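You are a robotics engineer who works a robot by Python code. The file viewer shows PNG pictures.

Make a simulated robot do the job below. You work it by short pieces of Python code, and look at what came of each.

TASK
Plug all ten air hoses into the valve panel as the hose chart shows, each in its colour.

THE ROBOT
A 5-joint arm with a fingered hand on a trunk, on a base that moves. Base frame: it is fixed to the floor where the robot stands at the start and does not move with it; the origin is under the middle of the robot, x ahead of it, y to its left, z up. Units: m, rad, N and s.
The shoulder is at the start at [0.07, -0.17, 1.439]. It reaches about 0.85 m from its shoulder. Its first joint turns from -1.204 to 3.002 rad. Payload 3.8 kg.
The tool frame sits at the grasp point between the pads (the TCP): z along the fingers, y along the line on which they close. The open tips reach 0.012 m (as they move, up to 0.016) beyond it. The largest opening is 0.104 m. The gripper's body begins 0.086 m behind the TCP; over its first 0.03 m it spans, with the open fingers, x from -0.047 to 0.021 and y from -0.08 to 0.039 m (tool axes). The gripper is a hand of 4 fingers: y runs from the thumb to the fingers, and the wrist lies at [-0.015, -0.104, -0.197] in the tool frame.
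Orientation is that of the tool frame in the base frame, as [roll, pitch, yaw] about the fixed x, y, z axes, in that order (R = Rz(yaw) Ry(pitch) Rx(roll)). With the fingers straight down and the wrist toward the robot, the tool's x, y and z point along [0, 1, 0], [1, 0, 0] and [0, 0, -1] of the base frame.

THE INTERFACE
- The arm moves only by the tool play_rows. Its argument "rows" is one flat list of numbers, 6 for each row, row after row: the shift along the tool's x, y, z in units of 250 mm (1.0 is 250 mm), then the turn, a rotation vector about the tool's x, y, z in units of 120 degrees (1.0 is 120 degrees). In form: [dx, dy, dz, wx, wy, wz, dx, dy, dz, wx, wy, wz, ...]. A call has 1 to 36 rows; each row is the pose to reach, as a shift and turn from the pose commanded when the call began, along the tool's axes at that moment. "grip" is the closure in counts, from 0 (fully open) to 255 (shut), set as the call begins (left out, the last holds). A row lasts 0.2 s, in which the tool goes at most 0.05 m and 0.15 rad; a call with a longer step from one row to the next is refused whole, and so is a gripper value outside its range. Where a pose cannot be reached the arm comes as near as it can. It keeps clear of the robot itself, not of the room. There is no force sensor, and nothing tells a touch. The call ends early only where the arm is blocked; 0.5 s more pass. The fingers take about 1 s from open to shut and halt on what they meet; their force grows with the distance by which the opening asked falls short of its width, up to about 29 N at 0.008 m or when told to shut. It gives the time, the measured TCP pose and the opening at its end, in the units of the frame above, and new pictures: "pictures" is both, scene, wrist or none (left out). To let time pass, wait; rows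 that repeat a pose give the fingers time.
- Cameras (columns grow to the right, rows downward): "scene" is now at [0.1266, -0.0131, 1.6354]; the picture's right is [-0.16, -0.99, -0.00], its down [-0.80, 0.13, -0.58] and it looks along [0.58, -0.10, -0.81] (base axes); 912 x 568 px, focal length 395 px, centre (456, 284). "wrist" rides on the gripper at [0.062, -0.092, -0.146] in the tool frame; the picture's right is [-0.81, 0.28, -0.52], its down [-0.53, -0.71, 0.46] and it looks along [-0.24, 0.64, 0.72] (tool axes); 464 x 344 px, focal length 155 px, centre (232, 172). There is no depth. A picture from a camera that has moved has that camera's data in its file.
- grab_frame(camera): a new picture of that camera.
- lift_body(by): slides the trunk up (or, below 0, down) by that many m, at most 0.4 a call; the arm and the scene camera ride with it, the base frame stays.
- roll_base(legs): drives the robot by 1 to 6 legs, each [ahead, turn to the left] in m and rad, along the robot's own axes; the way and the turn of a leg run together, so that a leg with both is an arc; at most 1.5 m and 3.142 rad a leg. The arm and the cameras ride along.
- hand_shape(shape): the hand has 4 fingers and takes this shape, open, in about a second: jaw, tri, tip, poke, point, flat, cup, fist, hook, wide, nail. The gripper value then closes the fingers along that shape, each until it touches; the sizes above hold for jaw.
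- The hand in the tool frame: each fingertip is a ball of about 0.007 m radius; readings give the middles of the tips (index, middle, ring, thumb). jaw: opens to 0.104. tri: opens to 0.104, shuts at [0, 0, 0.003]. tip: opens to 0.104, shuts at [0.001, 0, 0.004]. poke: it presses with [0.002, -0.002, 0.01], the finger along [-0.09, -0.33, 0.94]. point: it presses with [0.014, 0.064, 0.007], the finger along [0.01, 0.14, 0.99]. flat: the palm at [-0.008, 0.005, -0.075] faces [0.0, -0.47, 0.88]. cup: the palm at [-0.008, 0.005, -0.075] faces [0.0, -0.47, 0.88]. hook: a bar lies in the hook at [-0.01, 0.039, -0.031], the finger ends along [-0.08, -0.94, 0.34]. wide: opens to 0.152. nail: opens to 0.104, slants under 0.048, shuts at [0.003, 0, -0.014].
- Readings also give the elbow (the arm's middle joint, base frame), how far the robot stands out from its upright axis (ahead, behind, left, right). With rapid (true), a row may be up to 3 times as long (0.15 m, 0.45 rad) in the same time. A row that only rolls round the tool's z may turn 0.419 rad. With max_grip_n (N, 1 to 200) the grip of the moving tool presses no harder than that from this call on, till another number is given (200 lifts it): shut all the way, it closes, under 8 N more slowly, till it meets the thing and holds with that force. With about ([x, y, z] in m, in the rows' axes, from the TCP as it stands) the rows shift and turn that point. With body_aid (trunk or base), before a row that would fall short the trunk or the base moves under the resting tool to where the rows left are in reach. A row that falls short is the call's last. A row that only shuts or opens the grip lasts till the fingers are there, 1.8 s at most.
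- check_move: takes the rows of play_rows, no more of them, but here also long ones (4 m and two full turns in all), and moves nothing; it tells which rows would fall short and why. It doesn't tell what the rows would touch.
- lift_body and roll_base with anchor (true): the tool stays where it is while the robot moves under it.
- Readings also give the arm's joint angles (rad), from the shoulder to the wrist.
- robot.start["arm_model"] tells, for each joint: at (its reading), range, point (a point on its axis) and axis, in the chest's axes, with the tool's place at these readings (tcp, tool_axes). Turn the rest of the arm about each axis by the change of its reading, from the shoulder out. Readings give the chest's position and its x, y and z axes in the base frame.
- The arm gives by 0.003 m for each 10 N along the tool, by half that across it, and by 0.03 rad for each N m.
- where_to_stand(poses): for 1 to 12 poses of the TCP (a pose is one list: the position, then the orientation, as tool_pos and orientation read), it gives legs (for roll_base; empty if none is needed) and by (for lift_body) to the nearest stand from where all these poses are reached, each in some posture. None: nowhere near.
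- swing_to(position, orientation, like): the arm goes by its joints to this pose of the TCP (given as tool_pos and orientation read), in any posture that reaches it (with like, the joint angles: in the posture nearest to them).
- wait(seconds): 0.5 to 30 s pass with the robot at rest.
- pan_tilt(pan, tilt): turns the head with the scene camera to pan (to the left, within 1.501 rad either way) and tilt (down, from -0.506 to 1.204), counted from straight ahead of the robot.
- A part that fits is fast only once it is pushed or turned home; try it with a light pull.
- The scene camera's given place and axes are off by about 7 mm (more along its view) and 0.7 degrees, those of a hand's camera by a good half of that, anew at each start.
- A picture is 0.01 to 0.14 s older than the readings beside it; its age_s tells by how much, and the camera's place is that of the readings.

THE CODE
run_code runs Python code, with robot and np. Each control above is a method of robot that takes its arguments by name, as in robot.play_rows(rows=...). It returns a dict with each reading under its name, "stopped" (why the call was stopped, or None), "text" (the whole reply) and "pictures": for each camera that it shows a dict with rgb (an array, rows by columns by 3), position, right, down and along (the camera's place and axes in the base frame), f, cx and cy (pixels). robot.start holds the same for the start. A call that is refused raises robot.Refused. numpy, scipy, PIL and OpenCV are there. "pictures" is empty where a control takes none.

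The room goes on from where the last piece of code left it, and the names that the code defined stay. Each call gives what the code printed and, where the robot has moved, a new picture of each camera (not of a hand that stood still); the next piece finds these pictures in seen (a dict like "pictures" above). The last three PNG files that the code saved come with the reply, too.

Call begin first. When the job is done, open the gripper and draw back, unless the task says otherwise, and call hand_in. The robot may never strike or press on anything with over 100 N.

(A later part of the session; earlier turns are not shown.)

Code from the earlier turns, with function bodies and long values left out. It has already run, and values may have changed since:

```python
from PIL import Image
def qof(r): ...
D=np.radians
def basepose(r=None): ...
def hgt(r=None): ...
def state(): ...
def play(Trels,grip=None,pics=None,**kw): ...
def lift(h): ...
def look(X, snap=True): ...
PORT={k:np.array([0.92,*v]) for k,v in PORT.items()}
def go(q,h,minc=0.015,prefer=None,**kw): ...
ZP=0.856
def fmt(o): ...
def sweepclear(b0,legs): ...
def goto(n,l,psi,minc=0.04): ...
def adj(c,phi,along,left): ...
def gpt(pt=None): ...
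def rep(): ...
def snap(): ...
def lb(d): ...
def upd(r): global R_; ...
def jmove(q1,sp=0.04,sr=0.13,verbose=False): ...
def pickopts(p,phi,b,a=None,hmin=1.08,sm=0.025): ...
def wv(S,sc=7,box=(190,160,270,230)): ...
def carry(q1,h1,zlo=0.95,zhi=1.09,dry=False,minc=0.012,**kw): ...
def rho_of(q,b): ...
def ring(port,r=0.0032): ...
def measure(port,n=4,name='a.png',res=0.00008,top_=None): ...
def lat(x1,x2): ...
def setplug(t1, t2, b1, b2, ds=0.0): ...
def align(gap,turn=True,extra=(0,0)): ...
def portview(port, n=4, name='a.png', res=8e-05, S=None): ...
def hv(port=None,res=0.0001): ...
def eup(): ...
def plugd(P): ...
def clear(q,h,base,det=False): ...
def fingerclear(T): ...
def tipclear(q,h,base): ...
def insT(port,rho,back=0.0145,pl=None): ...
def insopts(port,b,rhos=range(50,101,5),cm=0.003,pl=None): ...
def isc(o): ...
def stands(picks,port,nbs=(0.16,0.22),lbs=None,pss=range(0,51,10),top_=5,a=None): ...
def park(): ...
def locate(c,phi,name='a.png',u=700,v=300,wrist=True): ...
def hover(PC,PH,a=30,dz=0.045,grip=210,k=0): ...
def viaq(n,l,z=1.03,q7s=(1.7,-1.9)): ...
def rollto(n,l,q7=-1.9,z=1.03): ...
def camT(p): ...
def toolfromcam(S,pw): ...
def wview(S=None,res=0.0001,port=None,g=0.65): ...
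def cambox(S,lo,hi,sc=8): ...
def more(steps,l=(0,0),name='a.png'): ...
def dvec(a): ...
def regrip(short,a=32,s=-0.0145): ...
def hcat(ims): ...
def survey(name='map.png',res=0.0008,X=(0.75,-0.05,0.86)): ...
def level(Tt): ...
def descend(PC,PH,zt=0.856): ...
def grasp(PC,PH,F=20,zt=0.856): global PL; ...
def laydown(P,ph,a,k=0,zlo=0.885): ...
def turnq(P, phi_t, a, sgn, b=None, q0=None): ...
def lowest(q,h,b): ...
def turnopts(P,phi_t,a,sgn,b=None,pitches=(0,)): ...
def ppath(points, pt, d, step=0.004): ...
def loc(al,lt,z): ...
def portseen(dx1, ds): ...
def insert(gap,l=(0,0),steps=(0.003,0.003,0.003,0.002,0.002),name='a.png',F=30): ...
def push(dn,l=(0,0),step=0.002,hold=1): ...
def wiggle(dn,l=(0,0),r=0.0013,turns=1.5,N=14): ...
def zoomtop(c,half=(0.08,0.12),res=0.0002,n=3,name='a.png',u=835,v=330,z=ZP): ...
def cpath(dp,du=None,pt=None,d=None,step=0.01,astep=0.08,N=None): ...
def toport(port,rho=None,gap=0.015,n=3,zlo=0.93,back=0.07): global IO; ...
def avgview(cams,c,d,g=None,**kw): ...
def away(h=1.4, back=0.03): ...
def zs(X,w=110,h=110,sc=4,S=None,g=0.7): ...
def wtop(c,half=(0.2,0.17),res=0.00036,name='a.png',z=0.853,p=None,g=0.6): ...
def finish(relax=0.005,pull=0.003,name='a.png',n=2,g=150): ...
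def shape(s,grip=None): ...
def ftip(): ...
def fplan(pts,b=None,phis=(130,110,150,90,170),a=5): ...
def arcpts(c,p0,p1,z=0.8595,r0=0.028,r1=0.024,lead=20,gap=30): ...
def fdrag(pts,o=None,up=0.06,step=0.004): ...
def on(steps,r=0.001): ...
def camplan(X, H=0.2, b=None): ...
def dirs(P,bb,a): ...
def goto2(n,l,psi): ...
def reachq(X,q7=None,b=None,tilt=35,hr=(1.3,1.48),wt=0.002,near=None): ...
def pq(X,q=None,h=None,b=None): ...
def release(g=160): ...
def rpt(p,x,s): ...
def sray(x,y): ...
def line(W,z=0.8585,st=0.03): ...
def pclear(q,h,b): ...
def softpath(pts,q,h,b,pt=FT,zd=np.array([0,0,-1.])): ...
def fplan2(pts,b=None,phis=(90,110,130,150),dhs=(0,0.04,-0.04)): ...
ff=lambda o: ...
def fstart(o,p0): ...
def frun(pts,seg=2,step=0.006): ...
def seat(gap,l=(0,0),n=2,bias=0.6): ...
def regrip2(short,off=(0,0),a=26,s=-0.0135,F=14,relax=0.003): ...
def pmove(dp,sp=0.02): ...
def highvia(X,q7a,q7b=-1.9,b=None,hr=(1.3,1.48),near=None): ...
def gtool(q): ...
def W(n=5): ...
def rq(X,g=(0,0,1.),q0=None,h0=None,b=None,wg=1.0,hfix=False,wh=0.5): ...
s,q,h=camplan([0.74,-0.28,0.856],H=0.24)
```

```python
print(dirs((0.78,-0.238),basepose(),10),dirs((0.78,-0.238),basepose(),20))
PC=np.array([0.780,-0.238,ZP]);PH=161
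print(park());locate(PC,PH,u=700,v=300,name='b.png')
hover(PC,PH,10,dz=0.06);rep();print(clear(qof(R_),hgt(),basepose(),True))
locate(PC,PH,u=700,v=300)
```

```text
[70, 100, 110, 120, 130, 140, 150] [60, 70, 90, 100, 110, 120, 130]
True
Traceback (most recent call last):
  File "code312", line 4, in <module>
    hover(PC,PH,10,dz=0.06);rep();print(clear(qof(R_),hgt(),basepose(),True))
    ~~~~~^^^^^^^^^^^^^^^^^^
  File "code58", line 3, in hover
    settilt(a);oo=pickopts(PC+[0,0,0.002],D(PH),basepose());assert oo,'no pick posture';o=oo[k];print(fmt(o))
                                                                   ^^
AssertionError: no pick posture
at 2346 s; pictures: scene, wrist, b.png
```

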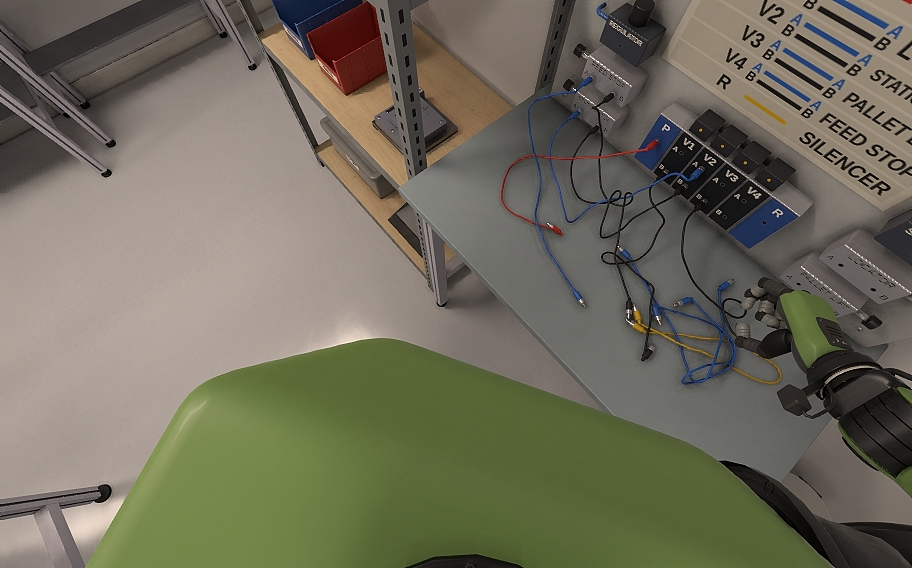

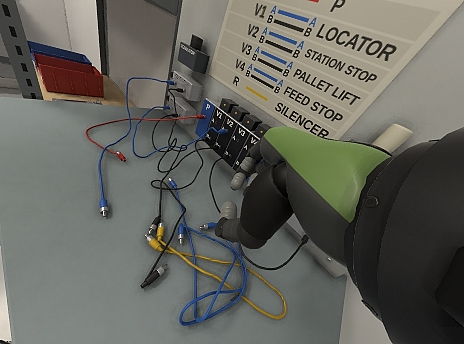

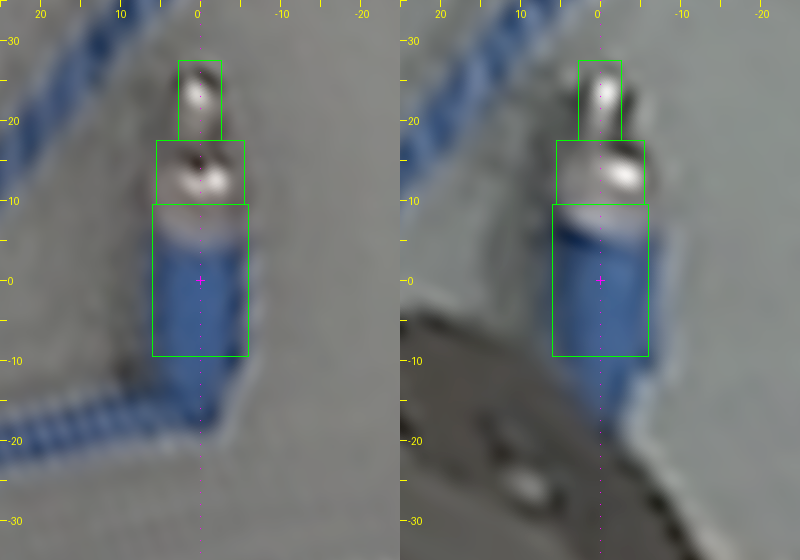

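```python
PC=adj(PC,161,-2.0,-0.3)
for a in (0,5,10):
    for ph in (145,150,155,160):
        o=pickopts(PC+[0,0,0.002],D(ph),basepose(),D(a))
        if o: print(a,ph,fmt(o[0]),clear(o[0]['q'],o[0]['h'],basepose(),True),[round(clear(o[0]['q'],o[0]['h']+d,basepose()),3) for d in (0.04,0.08,0.12)])
```

```text
0 145 q=[-0.76  2.25  1.91 -0.01  1.92] h=1.128 c=0.051 m=0.319 s=0.101 (0.051, 'table', 7) [0.088, 0.088, 0.091]
0 150 q=[-0.74  2.24  1.88  0.08  1.85] h=1.12 c=0.051 m=0.324 s=0.099 (0.051, 'table', 7) [0.088, 0.088, 0.091]
0 155 q=[-0.72  2.24  1.85  0.18  1.78] h=1.111 c=0.051 m=0.324 s=0.095 (0.051, 'table', 7) [0.088, 0.088, 0.091]
0 160 q=[-0.7   2.25  1.82  0.27  1.73] h=1.1 c=0.051 m=0.319 s=0.09 (0.051, 'table', 7) [0.089, 0.089, 0.091]
5 145 q=[-0.73  2.23  1.86  0.12  1.96] h=1.117 c=0.051 m=0.34 s=0.097 (0.0509, 'table', 7) [0.082, 0.082, 0.085]
5 150 q=[-0.72  2.23  1.83  0.22  1.9 ] h=1.107 c=0.051 m=0.336 s=0.094 (0.0509, 'table', 7) [0.082, 0.082, 0.084]
5 155 q=[-0.7   2.24  1.8   0.31  1.84] h=1.095 c=0.051 m=0.327 s=0.089 (0.0509, 'table', 7) [0.082, 0.082, 0.084]
5 160 q=[-0.68  2.25  1.76  0.41  1.79] h=1.082 c=0.051 m=0.314 s=0.082 (0.0509, 'table', 7) [0.082, 0.082, 0.084]
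10 145 q=[-0.71  2.21  1.81  0.25  2.  ] h=1.102 c=0.05 m=0.357 s=0.092 (0.0503, 'table', 7) [0.077, 0.077, 0.079]
10 150 q=[-0.69  2.22  1.78  0.35  1.95] h=1.089 c=0.05 m=0.345 s=0.087 (0.0503, 'table', 7) [0.076, 0.076, 0.078]
at 2346 s; pictures: none, as the robot has not moved
```

```python
PH=160
hover(PC,PH,2,dz=0.05);rep();print(clear(qof(R_),hgt(),basepose(),True))
locate(PC,PH,u=700,v=300,name='b.png')
print(grasp(PC,PH,22,0.8555))
```

```text
q=[-0.7   2.25  1.8   0.33  1.75] h=1.094 c=0.051 m=0.317 s=0.088
G [ 0.7829 -0.238   0.9098] phi 160.1 pitch 0.0 ytilt -0.0 h 1.145 w 0.0172 tips [ 0.0024  0.0156 -0.0136  0.0035 -0.0166 -0.014 ] tipz [0.9094 0.9098]
(0.0854, 'valve', 6)
G [ 0.7816 -0.2379  0.8569] phi 160.2 pitch 0.0 ytilt -0.1 h 1.092 w 0.0172 tips [ 0.0027  0.0164 -0.0142  0.0022 -0.0168 -0.0142] tipz [0.857  0.8571]
G [ 0.7816 -0.2377  0.8572] phi 160.2 pitch 0.0 ytilt -0.0 h 1.092 w 0.0106 tips [ 0.0024  0.0099 -0.0138  0.0022 -0.0128 -0.0152] tipz [0.857  0.8584]
G [ 0.7807 -0.2379  0.8869] phi 160.1 pitch 0.1 ytilt -0.1 h 1.124 w 0.0049 tips [ 0.0041  0.0086 -0.0129  0.0025 -0.011  -0.016 ] tipz [0.8858 0.8889]
True
at 2360 s; pictures: scene, wrist, b.png, a.png
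```

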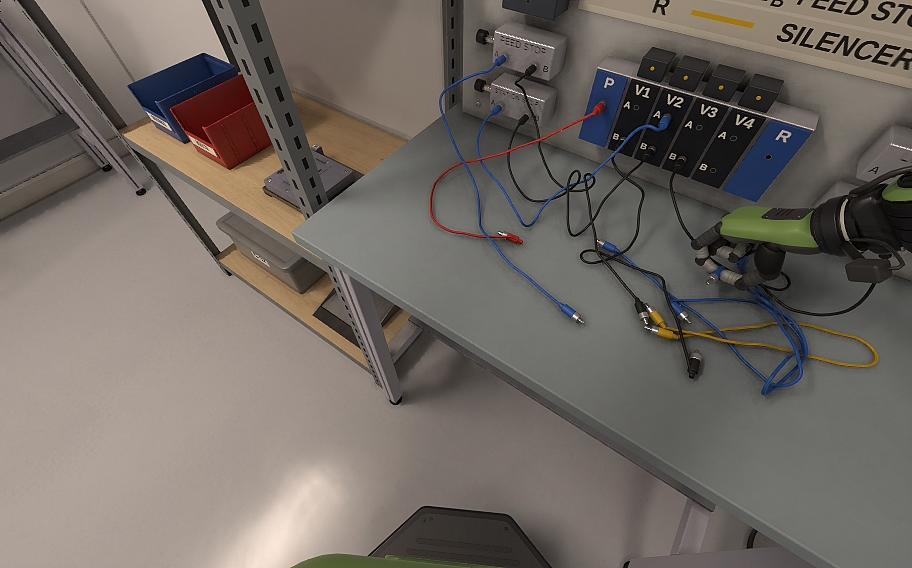

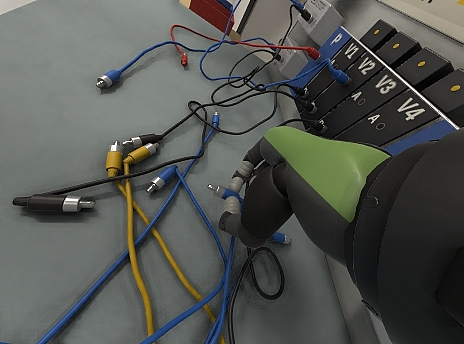

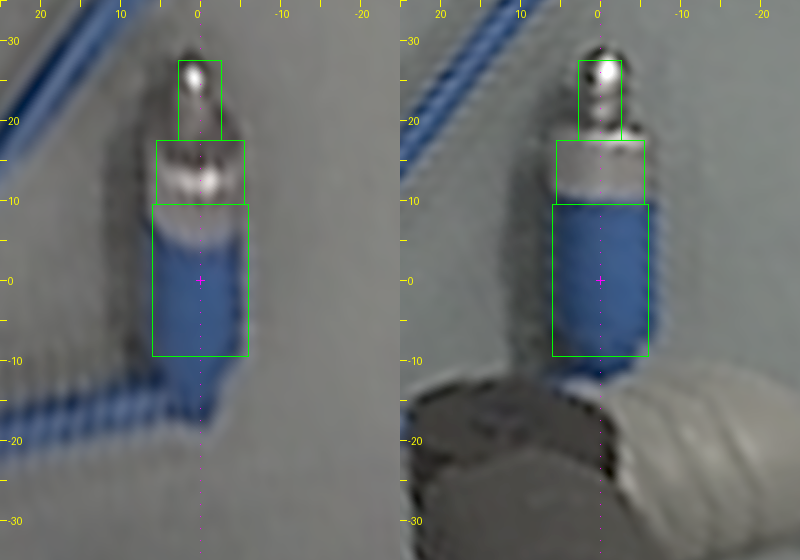

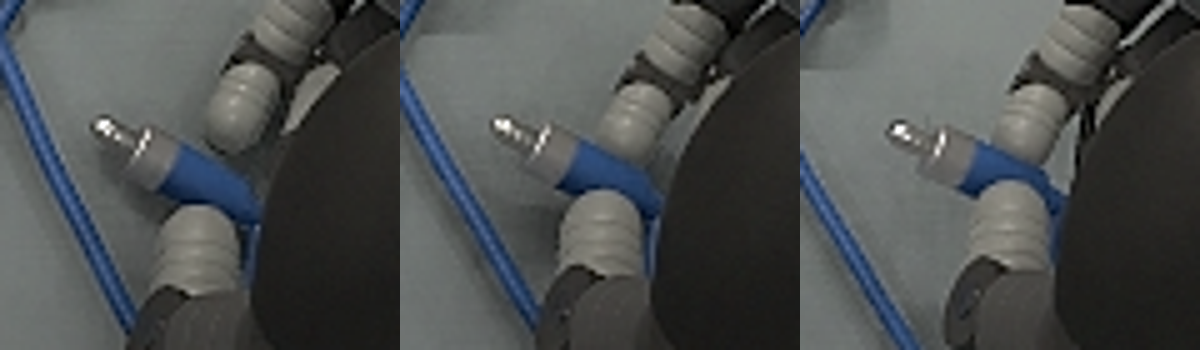

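```python
print(dirs((0.62,-0.44),basepose(),5),dirs((0.62,-0.44),basepose(),30))
lift(hgt()+0.09)
laydown((0.61,-0.44),125,5,zlo=0.93)
locate((0.61,-0.44),125,u=600,v=300)
```

```text
[-20, 0, 10, 20, 30, 40, 50, 100, 110, 120, 130, 140] [90, 100, 110, 120, 130, 140]
G [ 0.6121 -0.4405  0.8602] phi 125.2 pitch -0.2 ytilt -0.2 h 1.365 w 0.0049 tips [ 0.0041  0.0086 -0.0129  0.0025 -0.011  -0.016 ] tipz [0.8591 0.8621]
at 2380 s; pictures: scene, wrist, a.png
```

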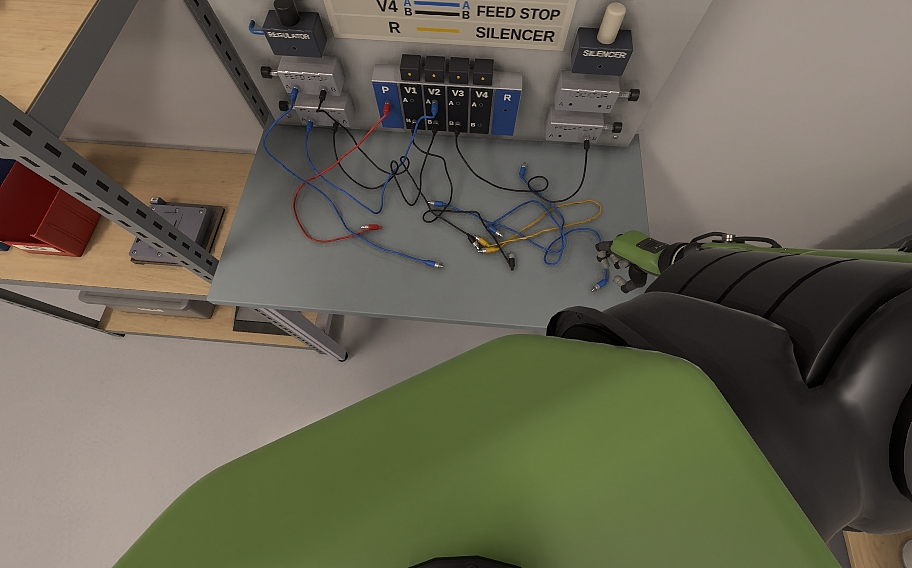

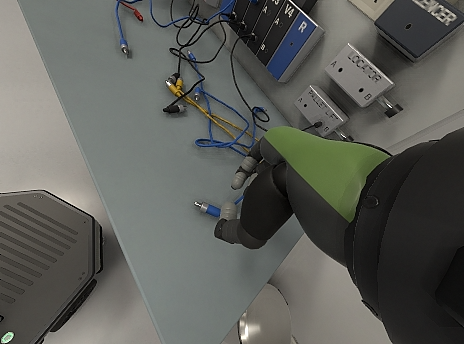

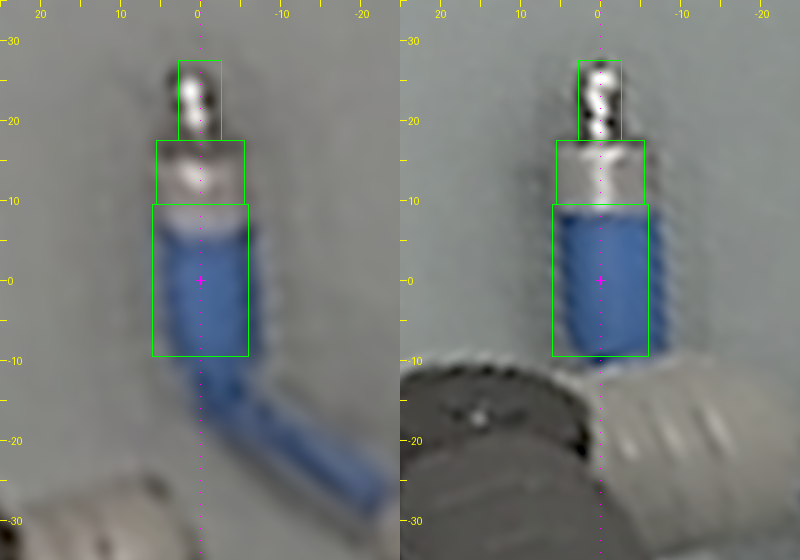

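```python
PC=adj((0.61,-0.44),125,-1.2,-0.8);PH=128
hover(PC,PH,15,dz=0.03);print(grasp(PC,PH,20,0.8555))
q,h=qof(R_),1.48;WP=[]
for X in [(0.62,-0.40,1.05),(0.63,-0.36,1.16),(0.64,-0.34,1.27),(0.64,-0.33,1.37),(0.64,-0.33,1.46),(0.64,-0.33,1.54)]:
    q,h=rq(X,(-0.1,0,1),q,h,wg=0.5,hfix=True);WP.append((q,h))
```

```text
q=[-1.02  1.29  1.68  0.19  1.32] h=1.347 c=0.049 m=0.127 s=0.112
G [ 0.6099 -0.4389  0.8576] phi 128.2 pitch -0.1 ytilt 0.3 h 1.346 w 0.0198 tips [ 0.0024  0.0169 -0.0143  0.003  -0.017  -0.0155] tipz [0.8577 0.8589]
G [ 0.6096 -0.4392  0.8575] phi 128.2 pitch -0.1 ytilt 0.3 h 1.346 w 0.0109 tips [ 0.0034  0.0115 -0.0143  0.0031 -0.0124 -0.0143] tipz [0.8579 0.8576]
G [ 0.6094 -0.44    0.8864] phi 128.1 pitch 0.1 ytilt 0.3 h 1.378 w 0.0060 tips [ 0.0041  0.0086 -0.0141  0.0031 -0.0135 -0.0149] tipz [0.8867 0.8871]
True
rq [-1.01  1.47  1.63  0.62  1.11] h 1.48 [ 0.62 -0.4   1.05] g [-0.29 -0.21  0.94] s 0.120 m 0.14 phi 156
rq [-1.01  1.89  1.56  1.17  1.  ] h 1.48 [ 0.63 -0.36  1.16] g [-0.32 -0.35  0.88] s 0.118 m 0.15 phi -164
rq [-0.87  2.08  1.52  1.57  0.97] h 1.48 [ 0.64 -0.34  1.27] g [-0.3  -0.49  0.82] s 0.064 m 0.28 phi -144
rq [-0.31  1.57  1.58  1.65  1.55] h 1.48 [ 0.64  -0.33   1.369] g [-0.29 -0.78  0.56] s 0.044 m 0.36 phi -157
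rq [0.29 1.14 1.52 1.84 2.  ] h 1.48 [ 0.64  -0.33   1.459] g [-0.03 -0.95  0.3 ] s 0.046 m 0.17 phi -144
rq [0.68 0.9  1.48 1.87 2.86] h 1.48 [ 0.639 -0.329  1.537] g [-0.39 -0.89  0.24] s 0.024 m 0.14 phi -121
at 2391 s; pictures: scene, wrist, a.png
```

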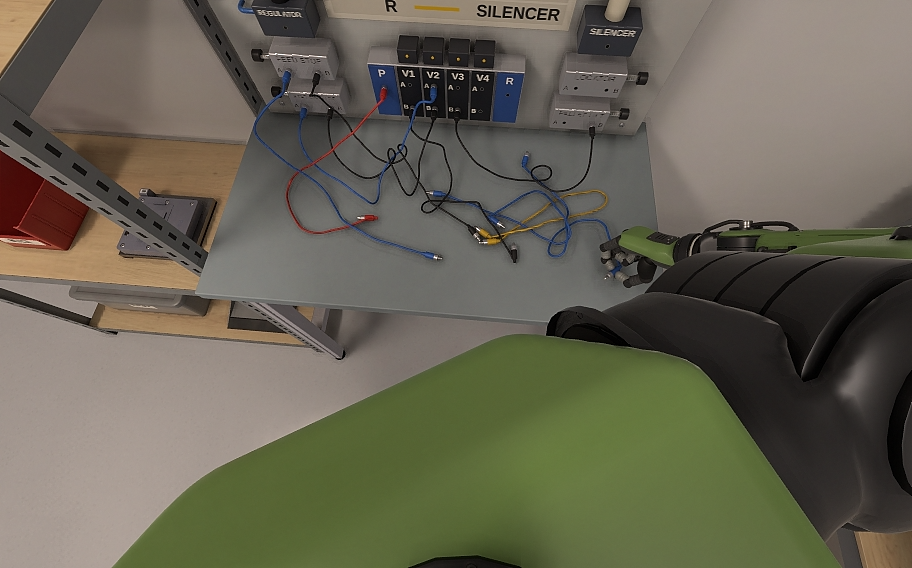

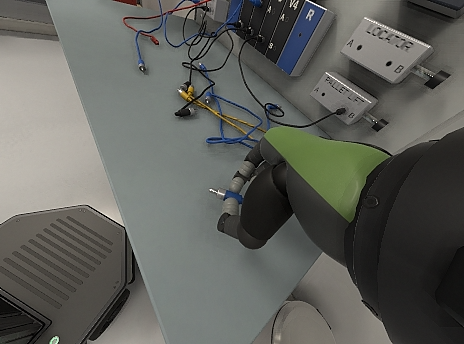

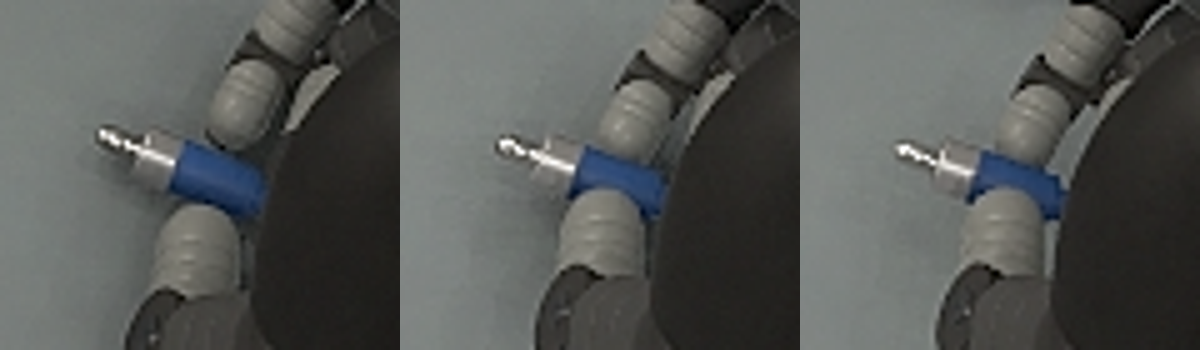

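```python
WP=WP[:3];q=np.array([-0.45,2.35,1.6,1.6,1.2])
for X in [(0.65,-0.33,1.37),(0.65,-0.33,1.46),(0.65,-0.33,1.54)]:
    q,h=rq(X,(-0.1,0,1),q,1.48,wg=0.5,hfix=True);WP.append((q,h))
lift(1.48);look((0.72,-0.25,0.95));ims=[]
for q,h in WP[:3]:
    ok=go(q,h,sp=0.03,sr=0.1);print(ok,R_['width'],gpt());assert ok
    ims.append(zs((0.76,-0.27,0.9),w=90,h=90,sc=3))
hcat(ims).save('a.png')
```

```text
rq [-0.71  2.25  1.5   1.87  0.75] h 1.48 [ 0.65  -0.328  1.373] g [-0.07 -0.56  0.83] s 0.018 m 0.14 phi -123
rq [-0.38  2.19  1.53  1.87  1.14] h 1.48 [ 0.65  -0.329  1.46 ] g [-0.13 -0.45  0.88] s 0.068 m 0.14 phi -131
rq [-0.15  2.27  1.49  1.87  1.34] h 1.48 [ 0.65 -0.33  1.54] g [-0.1  -0.29  0.95] s 0.118 m 0.14 phi -136
True 0.0052 [ 0.6182 -0.3997  1.0486]
True 0.0058 [ 0.6302 -0.3568  1.1599]
True 0.0053 [ 0.6418 -0.3417  1.2703]
at 2401 s; pictures: scene, wrist, a.png
```

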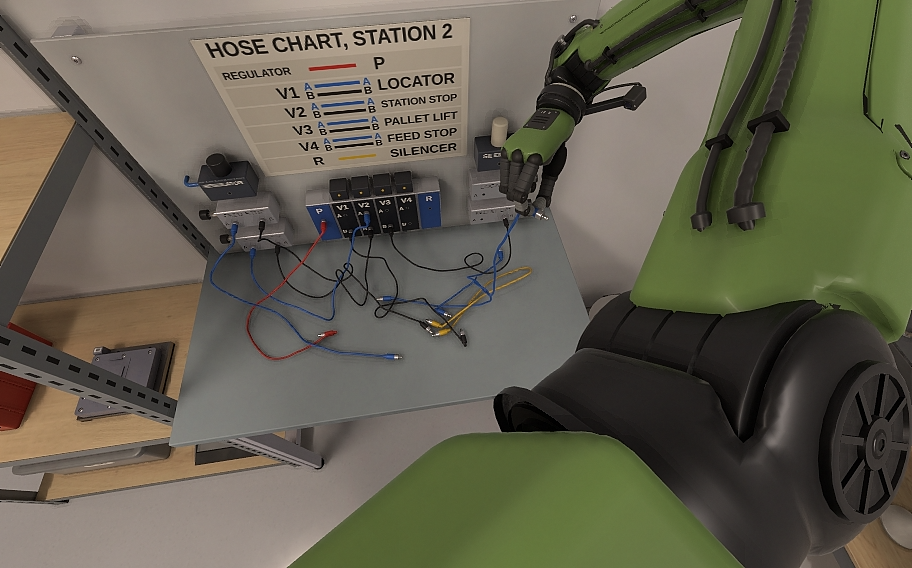

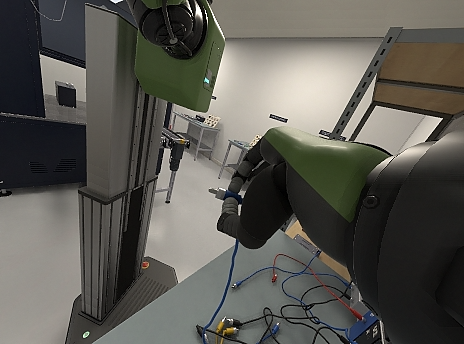

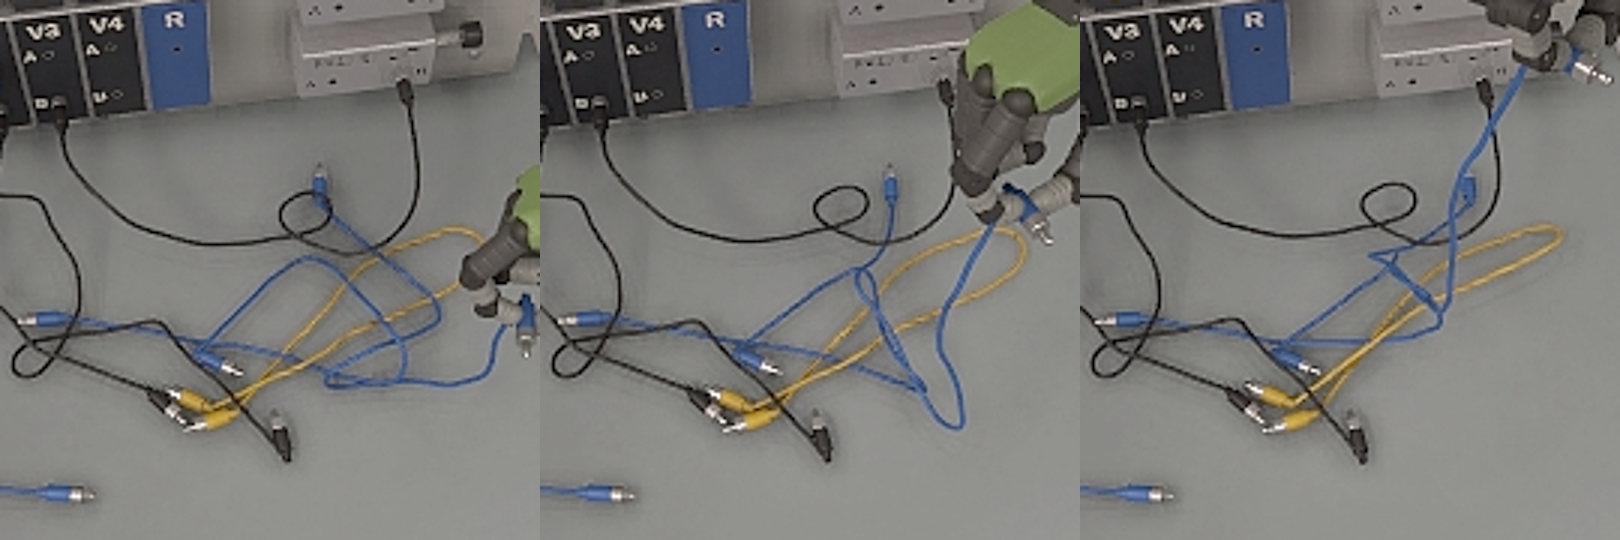

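```python
ims=[]
for q,h in WP[3:]:
    ok=go(q,h,sp=0.03,sr=0.1);print(ok,R_['width'],gpt());assert ok
    ims.append(zs((0.74,-0.27,0.92),w=90,h=100,sc=3))
hcat(ims).save('a.png')
```

```text
True 0.0054 [ 0.6485 -0.328   1.375 ]
True 0.0053 [ 0.6468 -0.3259  1.4592]
True 0.0053 [ 0.6506 -0.3311  1.5371]
at 2406 s; pictures: scene, wrist, a.png
```

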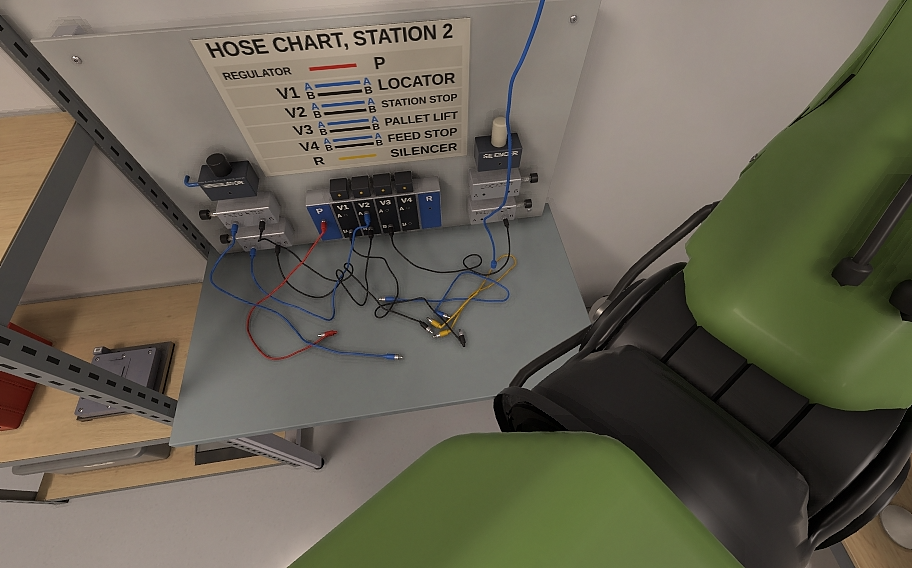

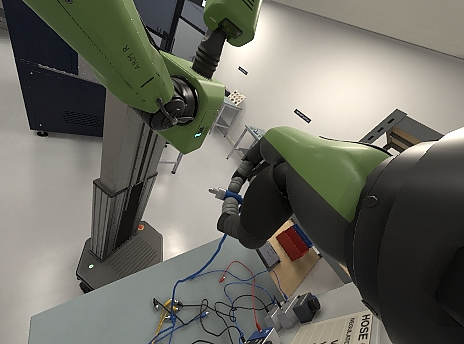

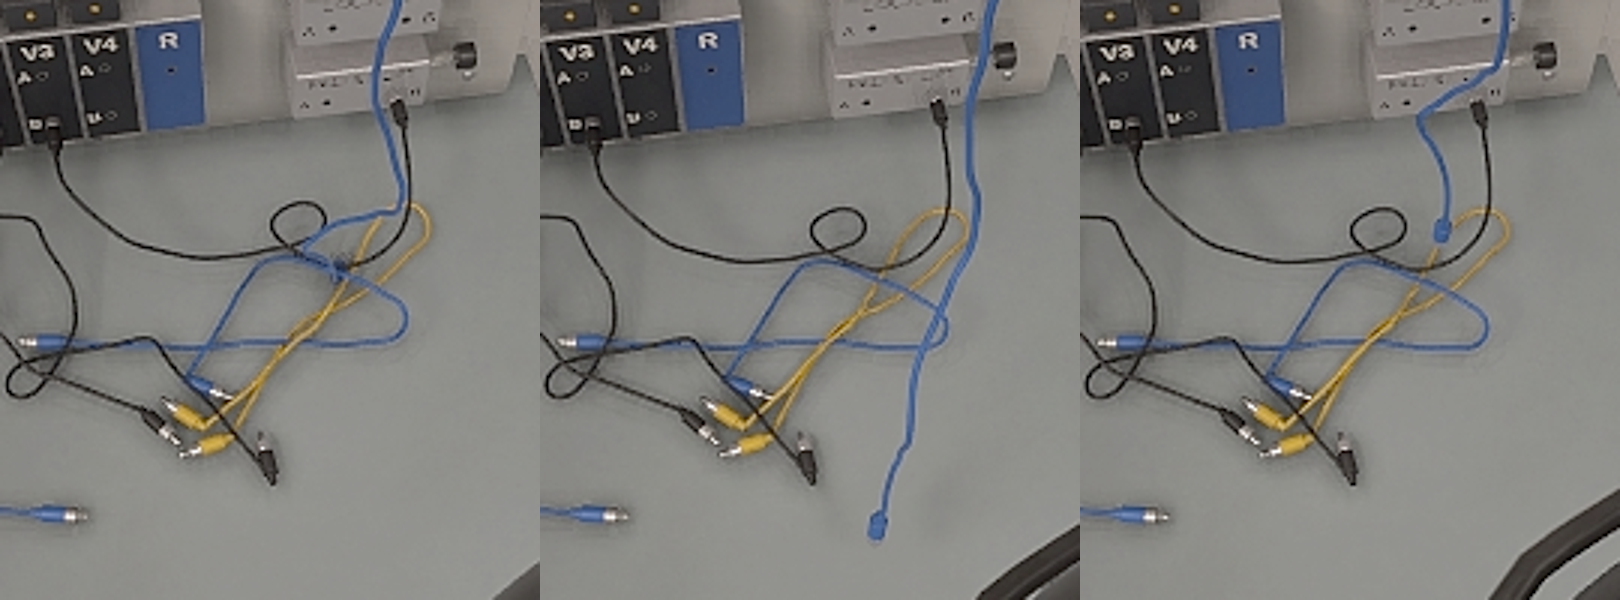

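```python
q,h=qof(R_),hgt();WP=[]
for X,hh in [((0.61,-0.42,1.53),1.48),((0.61,-0.42,1.43),1.38),((0.71,-0.45,1.39),1.38),((0.77,-0.45,1.28),1.38),((0.74,-0.40,1.14),1.38),((0.66,-0.34,1.02),1.38)]:
    q,h=rq(X,(-0.1,0,1),q,hh,wg=0.5,hfix=True);WP.append((q,h))
print(dirs((0.59,-0.32),basepose(),15),dirs((0.59,-0.32),basepose(),30))
```

```text
rq [0.24 1.63 1.48 1.92 2.39] h 1.48 [ 0.625 -0.385  1.54 ] g [-0.56 -0.59  0.59] s 0.037 m 0.08 phi -152
rq [0.24 1.62 1.48 1.92 2.42] h 1.38 [ 0.625 -0.386  1.44 ] g [-0.58 -0.58  0.57] s 0.036 m 0.08 phi -152
rq [-0.03  1.68  1.04  1.89  2.21] h 1.38 [ 0.722 -0.439  1.393] g [-0.6  -0.57  0.57] s 0.023 m 0.12 phi -179
rq [-0.28  1.6   0.97  1.66  1.95] h 1.38 [ 0.77  -0.45   1.279] g [-0.57 -0.55  0.61] s 0.043 m 0.35 phi 165
rq [-0.81  1.89  1.24  1.35  1.4 ] h 1.38 [ 0.74 -0.4   1.14] g [-0.39 -0.24  0.89] s 0.085 m 0.34 phi 178
rq [-1.01  1.95  1.67  0.76  1.11] h 1.38 [ 0.66 -0.34  1.02] g [-0.24 -0.11  0.96] s 0.114 m 0.14 phi -174
[100, 110, 120, 130, 140, 150, 160] [90, 100, 110, 120, 130, 140, 150, 160]
at 2406 s; pictures: none, as the robot has not moved
```

```python
b=basepose();goto(b[0],b[1],18);print(gpt(),R_['width']);upd(robot.wait(seconds=1.5))
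lb(1.43-gpt()[2]);look((0.65,-0.35,0.9));ims=[zs((0.66,-0.4,0.88),w=90,h=100,sc=3)]
for X in [(0.71,-0.44,1.39),(0.77,-0.44,1.28)]:
    q,h=rq(X,(-0.1,0,1),wg=0.5,hfix=True);assert jmove(q,sp=0.025,sr=0.08);print(R_['width'],gpt());ims.append(zs((0.66,-0.4,0.88),w=90,h=100,sc=3))
hcat(ims).save('a.png')
```

```text
t=2411 base n 0.194 l -0.204 psi 18.0 h 1.480 q [-0.152  2.262  1.491  1.868  1.335] tcp [ 0.6144 -0.4139  1.5248] w 0.0056 out [0.466, 0.272, 0.309, 0.528]
[ 0.6156 -0.4195  1.5381] 0.0056
rq [-0.41  2.32  1.2   1.74  1.34] h 1.37 [ 0.71 -0.44  1.39] g [-0.11 -0.15  0.98] s 0.078 m 0.25 phi -164
0.0056 [ 0.7104 -0.4399  1.3885]
rq [-0.76  2.42  1.07  1.67  0.62] h 1.37 [ 0.769 -0.44   1.284] g [ 0.15 -0.04  0.99] s 0.008 m 0.15 phi -135
0.0056 [ 0.769  -0.439   1.2815]
at 2420 s; pictures: scene, wrist, a.png
```

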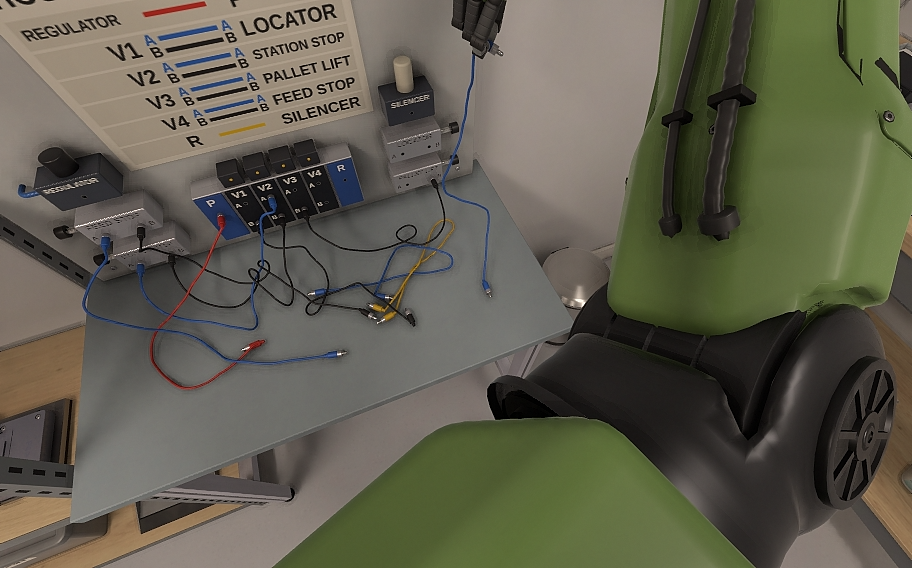

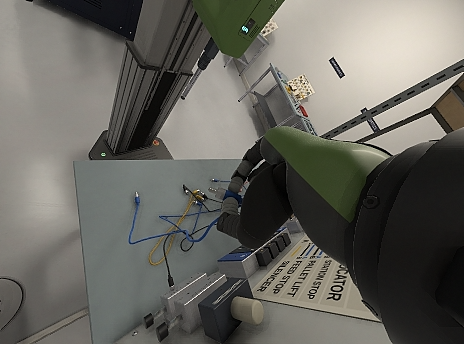

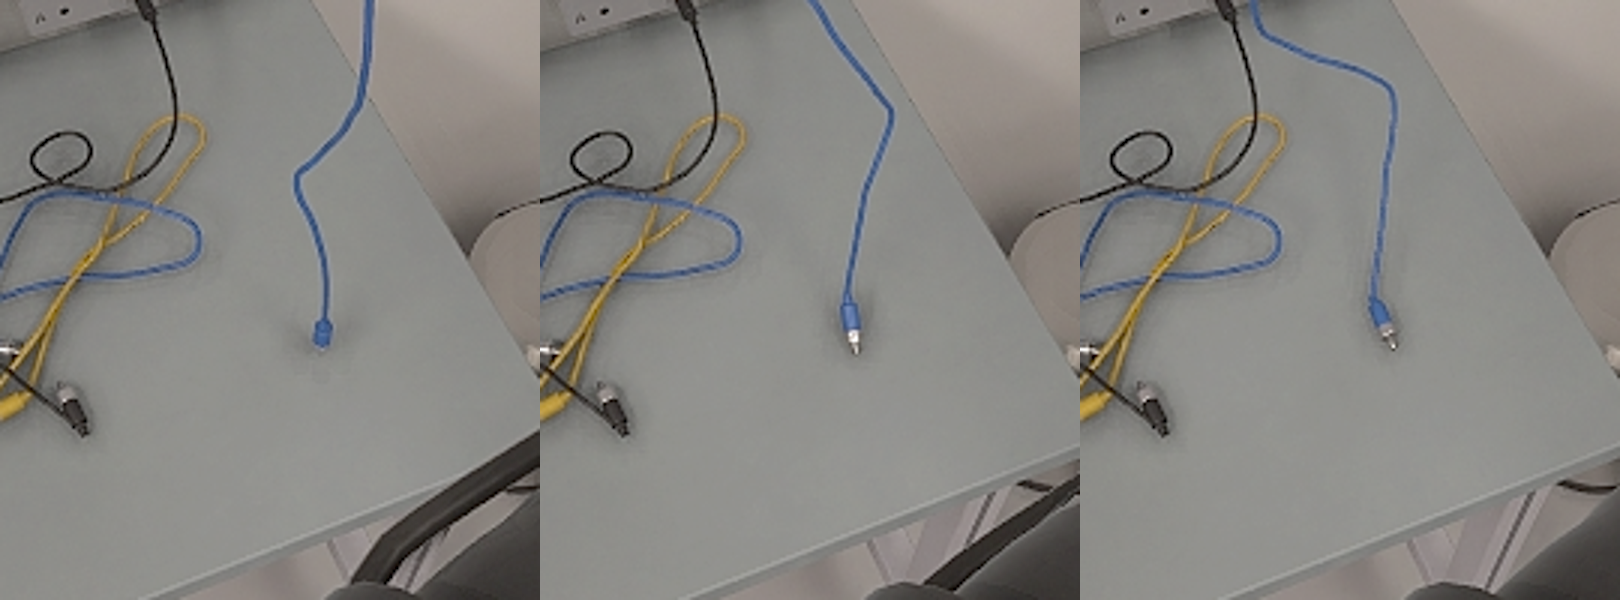

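```python
b=basepose();goto(b[0],b[1],30);print(gpt(),R_['width'])
for q in ([-0.81,1.89,1.24,1.35,1.2],[-1.01,1.95,1.67,0.76,1.2]):
    q=np.array(q);print(clear(q,hgt(),basepose(),True));assert jmove(q,sp=0.035,sr=0.12);print(gpt(),R_['width'])
laydown((0.585,-0.32),135,12,zlo=0.9)
locate((0.585,-0.32),135,u=600,v=300,name='b.png')
S,ps=survey('a.png',X=(0.7,-0.25,0.86))
```

```text
no clear drive
[ 0.769  -0.439   1.2815] 0.0056
(0.208, 'sil', 6)
[ 0.6911 -0.5107  1.129 ] 0.0056
(0.2016, 'table', 7)
[ 0.6205 -0.4296  1.0146] 0.0055
G [ 0.5856 -0.3192  0.8578] phi 135.0 pitch 0.0 ytilt 0.2 h 1.200 w 0.0062 tips [ 0.0039  0.0077 -0.0153  0.0033 -0.0128 -0.0148] tipz [0.8592 0.8585]
at 2436 s; pictures: scene, wrist, b.png, a.png
```

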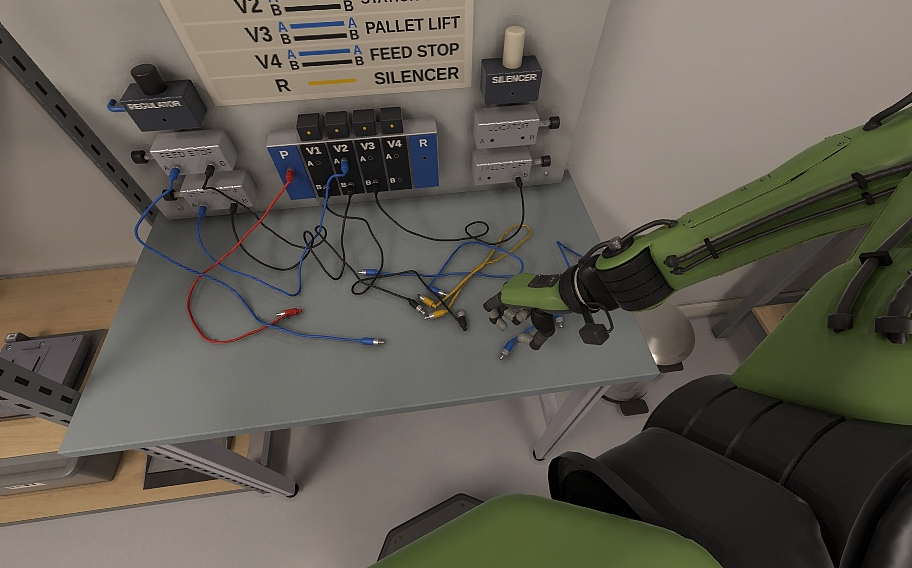

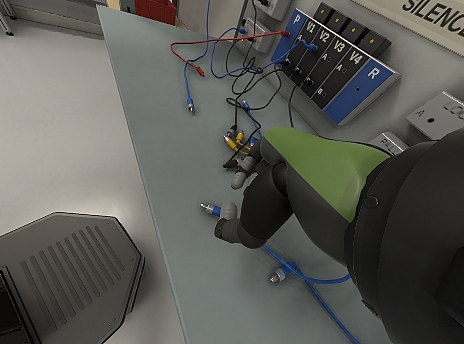

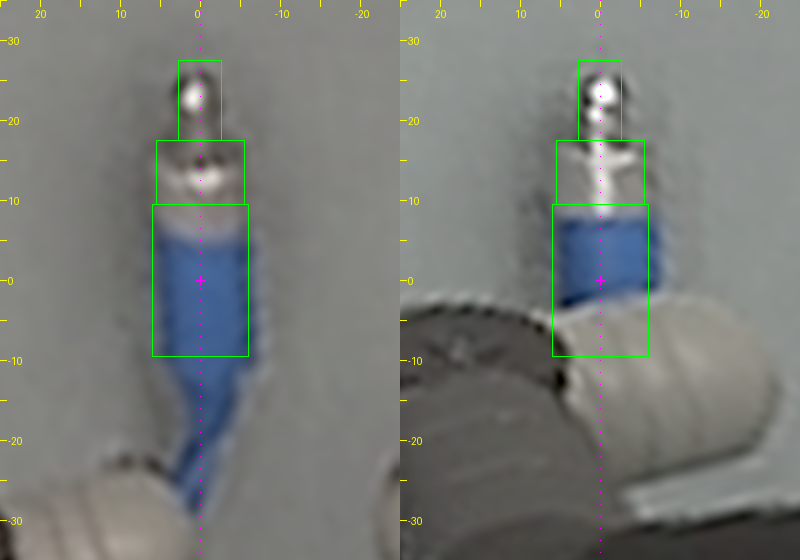

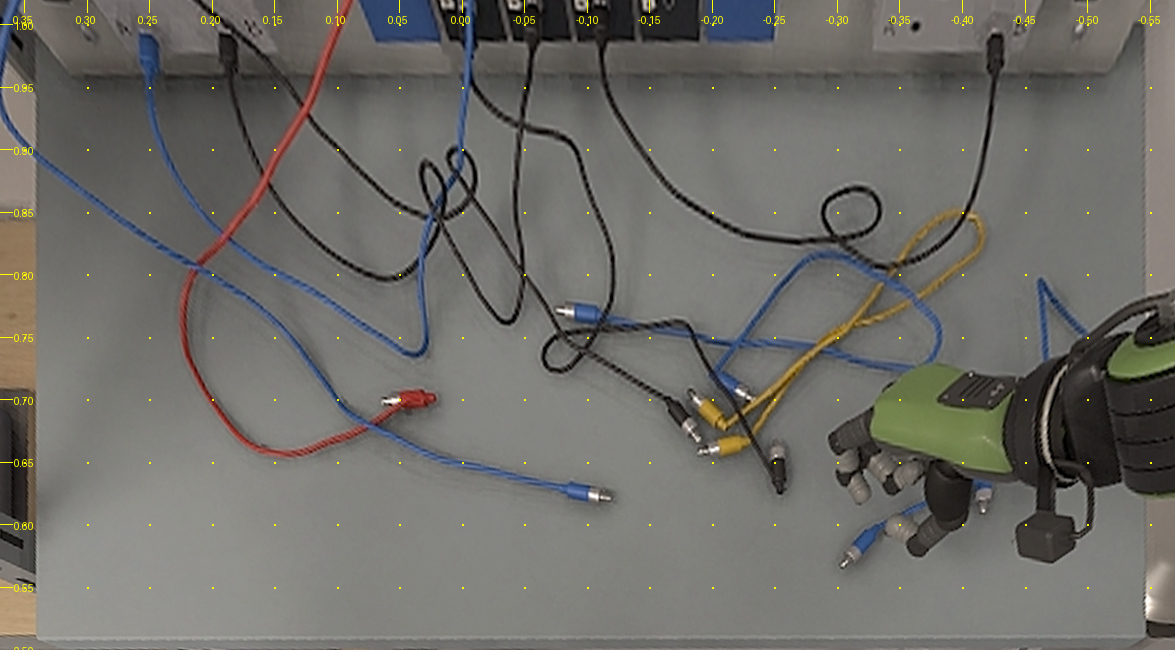

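```python
PC=adj((0.585,-0.32),135,-1.8,-0.6);PH=136
hover(PC,PH,30,dz=0.03);print(grasp(PC,PH,20,0.8555));Image.open('a.png').save('b.png')
lift(hgt()+0.1)
b=basepose();print(sweepclear(b,[[0,D(12)],[0.025,0]]));upd(robot.roll_base(legs=[[0,D(12)],[0.025,0]]));state()
q,h=viaq(0.72,-0.30,1.03,(qof(R_)[4],-1.9));q[4]=qof(R_)[4]
print(carry(q,h,zlo=0.96,zhi=1.12,sp=0.03,sr=0.11));rep();look((0.72,-0.33,0.92));j0=zs((0.70,-0.35,0.93),w=100,h=100,sc=3)
q[4]=-1.9;print(jmove(q,sp=0.03,sr=0.13));rep()
hcat([j0,zs((0.70,-0.35,0.93),w=100,h=100,sc=3),wv(snap(),5)]).save('a.png')
```

```text
q=[-0.87  1.85  2.13  0.16  1.8 ] h=1.187 c=0.044 m=0.283 s=0.112
G [ 0.5869 -0.32    0.8578] phi 135.8 pitch 0.5 ytilt -0.0 h 1.183 w 0.0210 tips [ 0.0032  0.0171 -0.0142  0.0031 -0.0186 -0.0157] tipz [0.8578 0.859 ]
G [ 0.5865 -0.3199  0.8577] phi 135.8 pitch 0.5 ytilt -0.0 h 1.184 w 0.0127 tips [ 0.0031  0.011  -0.015   0.0041 -0.0135 -0.0153] tipz [0.8583 0.8591]
G [ 0.5865 -0.3213  0.8859] phi 135.8 pitch 0.4 ytilt -0.1 h 1.216 w 0.0076 tips [ 0.004   0.0095 -0.014   0.0023 -0.0119 -0.0149] tipz [0.8861 0.886 ]
True
0.1297521302422628
t=2450 base n 0.212 l -0.194 psi 30.0 h 1.317 q [-0.871  1.852  2.131  0.161  1.801] tcp [ 0.6204 -0.2207  0.9738] w 0.0076 out [0.407, 0.272, 0.309, 0.571]
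via [-1.05  2.1   2.   -0.1   0.  ] h 1.42 [ 0.7232 -0.2842  1.03  ] tilt 26
True
G [ 0.6881 -0.2861  1.0227] phi 150.2 pitch -21.4 ytilt -12.3 h 1.417 w 0.0072 tips [ 0.0052  0.0089 -0.0145  0.0023 -0.0119 -0.0149] tipz [1.0212 1.0257]
True
G [ 0.7389 -0.2555  1.0461] phi 19.0 pitch -8.3 ytilt -61.5 h 1.417 w 0.0069 tips [ 0.0052  0.0089 -0.0145  0.0023 -0.0119 -0.0149] tipz [1.0376 1.0557]
at 2463 s; pictures: scene, wrist, b.png, a.png
```

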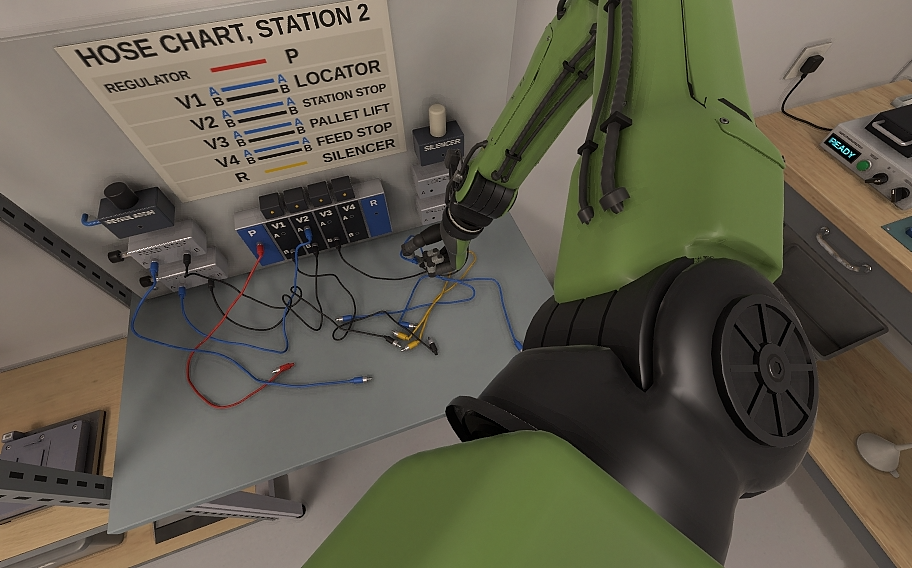

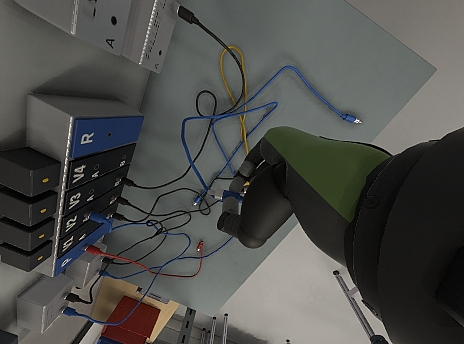

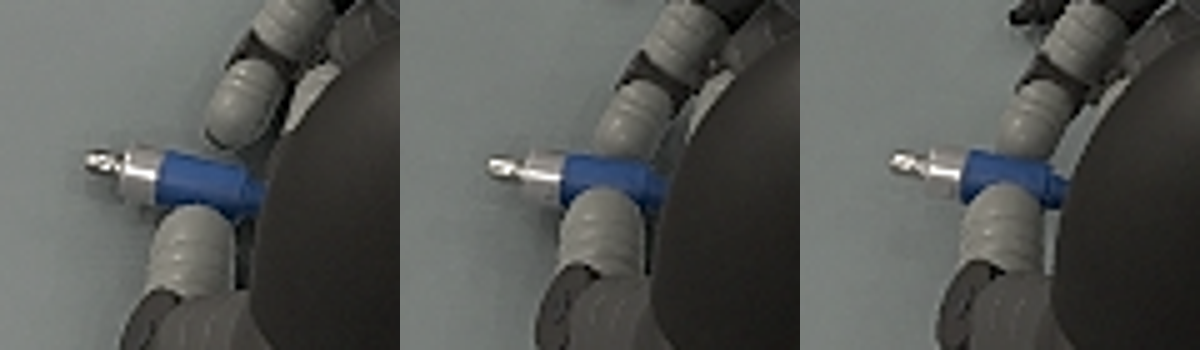

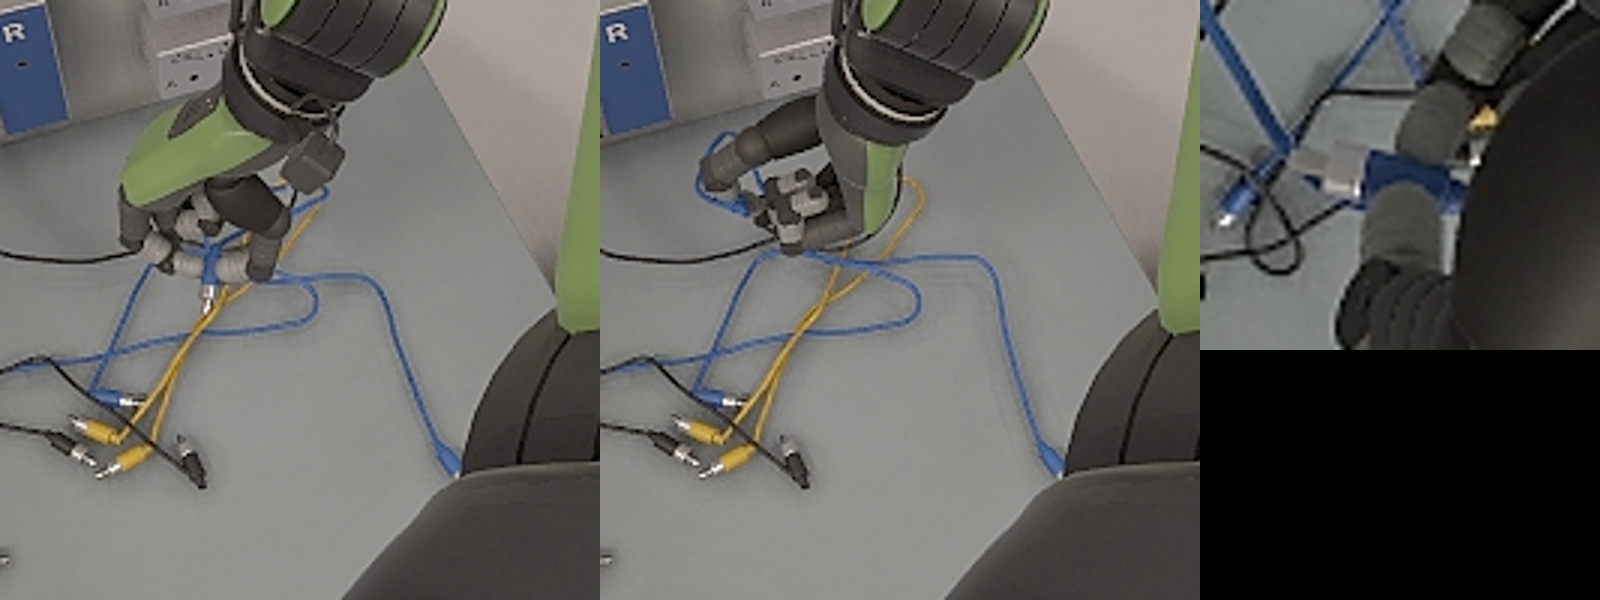

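```python
im=toport('PA',85,gap=0.02,zlo=0.97)
Image.fromarray(zs(PORT['PA']-[0.08,0,0],w=90,h=90,sc=4)).save('b.png')
```

```text
rho=85 q=[-0.71  1.81  1.46  0.56 -1.78] h=1.171 c=0.006 fc=0.017 vis=11.287 m=0.445 s=0.096
rho 102
tip gap 19.3 mm; port at x1 -1.0 x2 1.9; dir [ 1.     -0.0011 -0.0015] e [-0.3207 -0.9472] [-0.8956  0.4448] reg shift [ 1.2  1.2 -0.4] w 0.005
at 2475 s; pictures: scene, wrist, a.png, b.png
```

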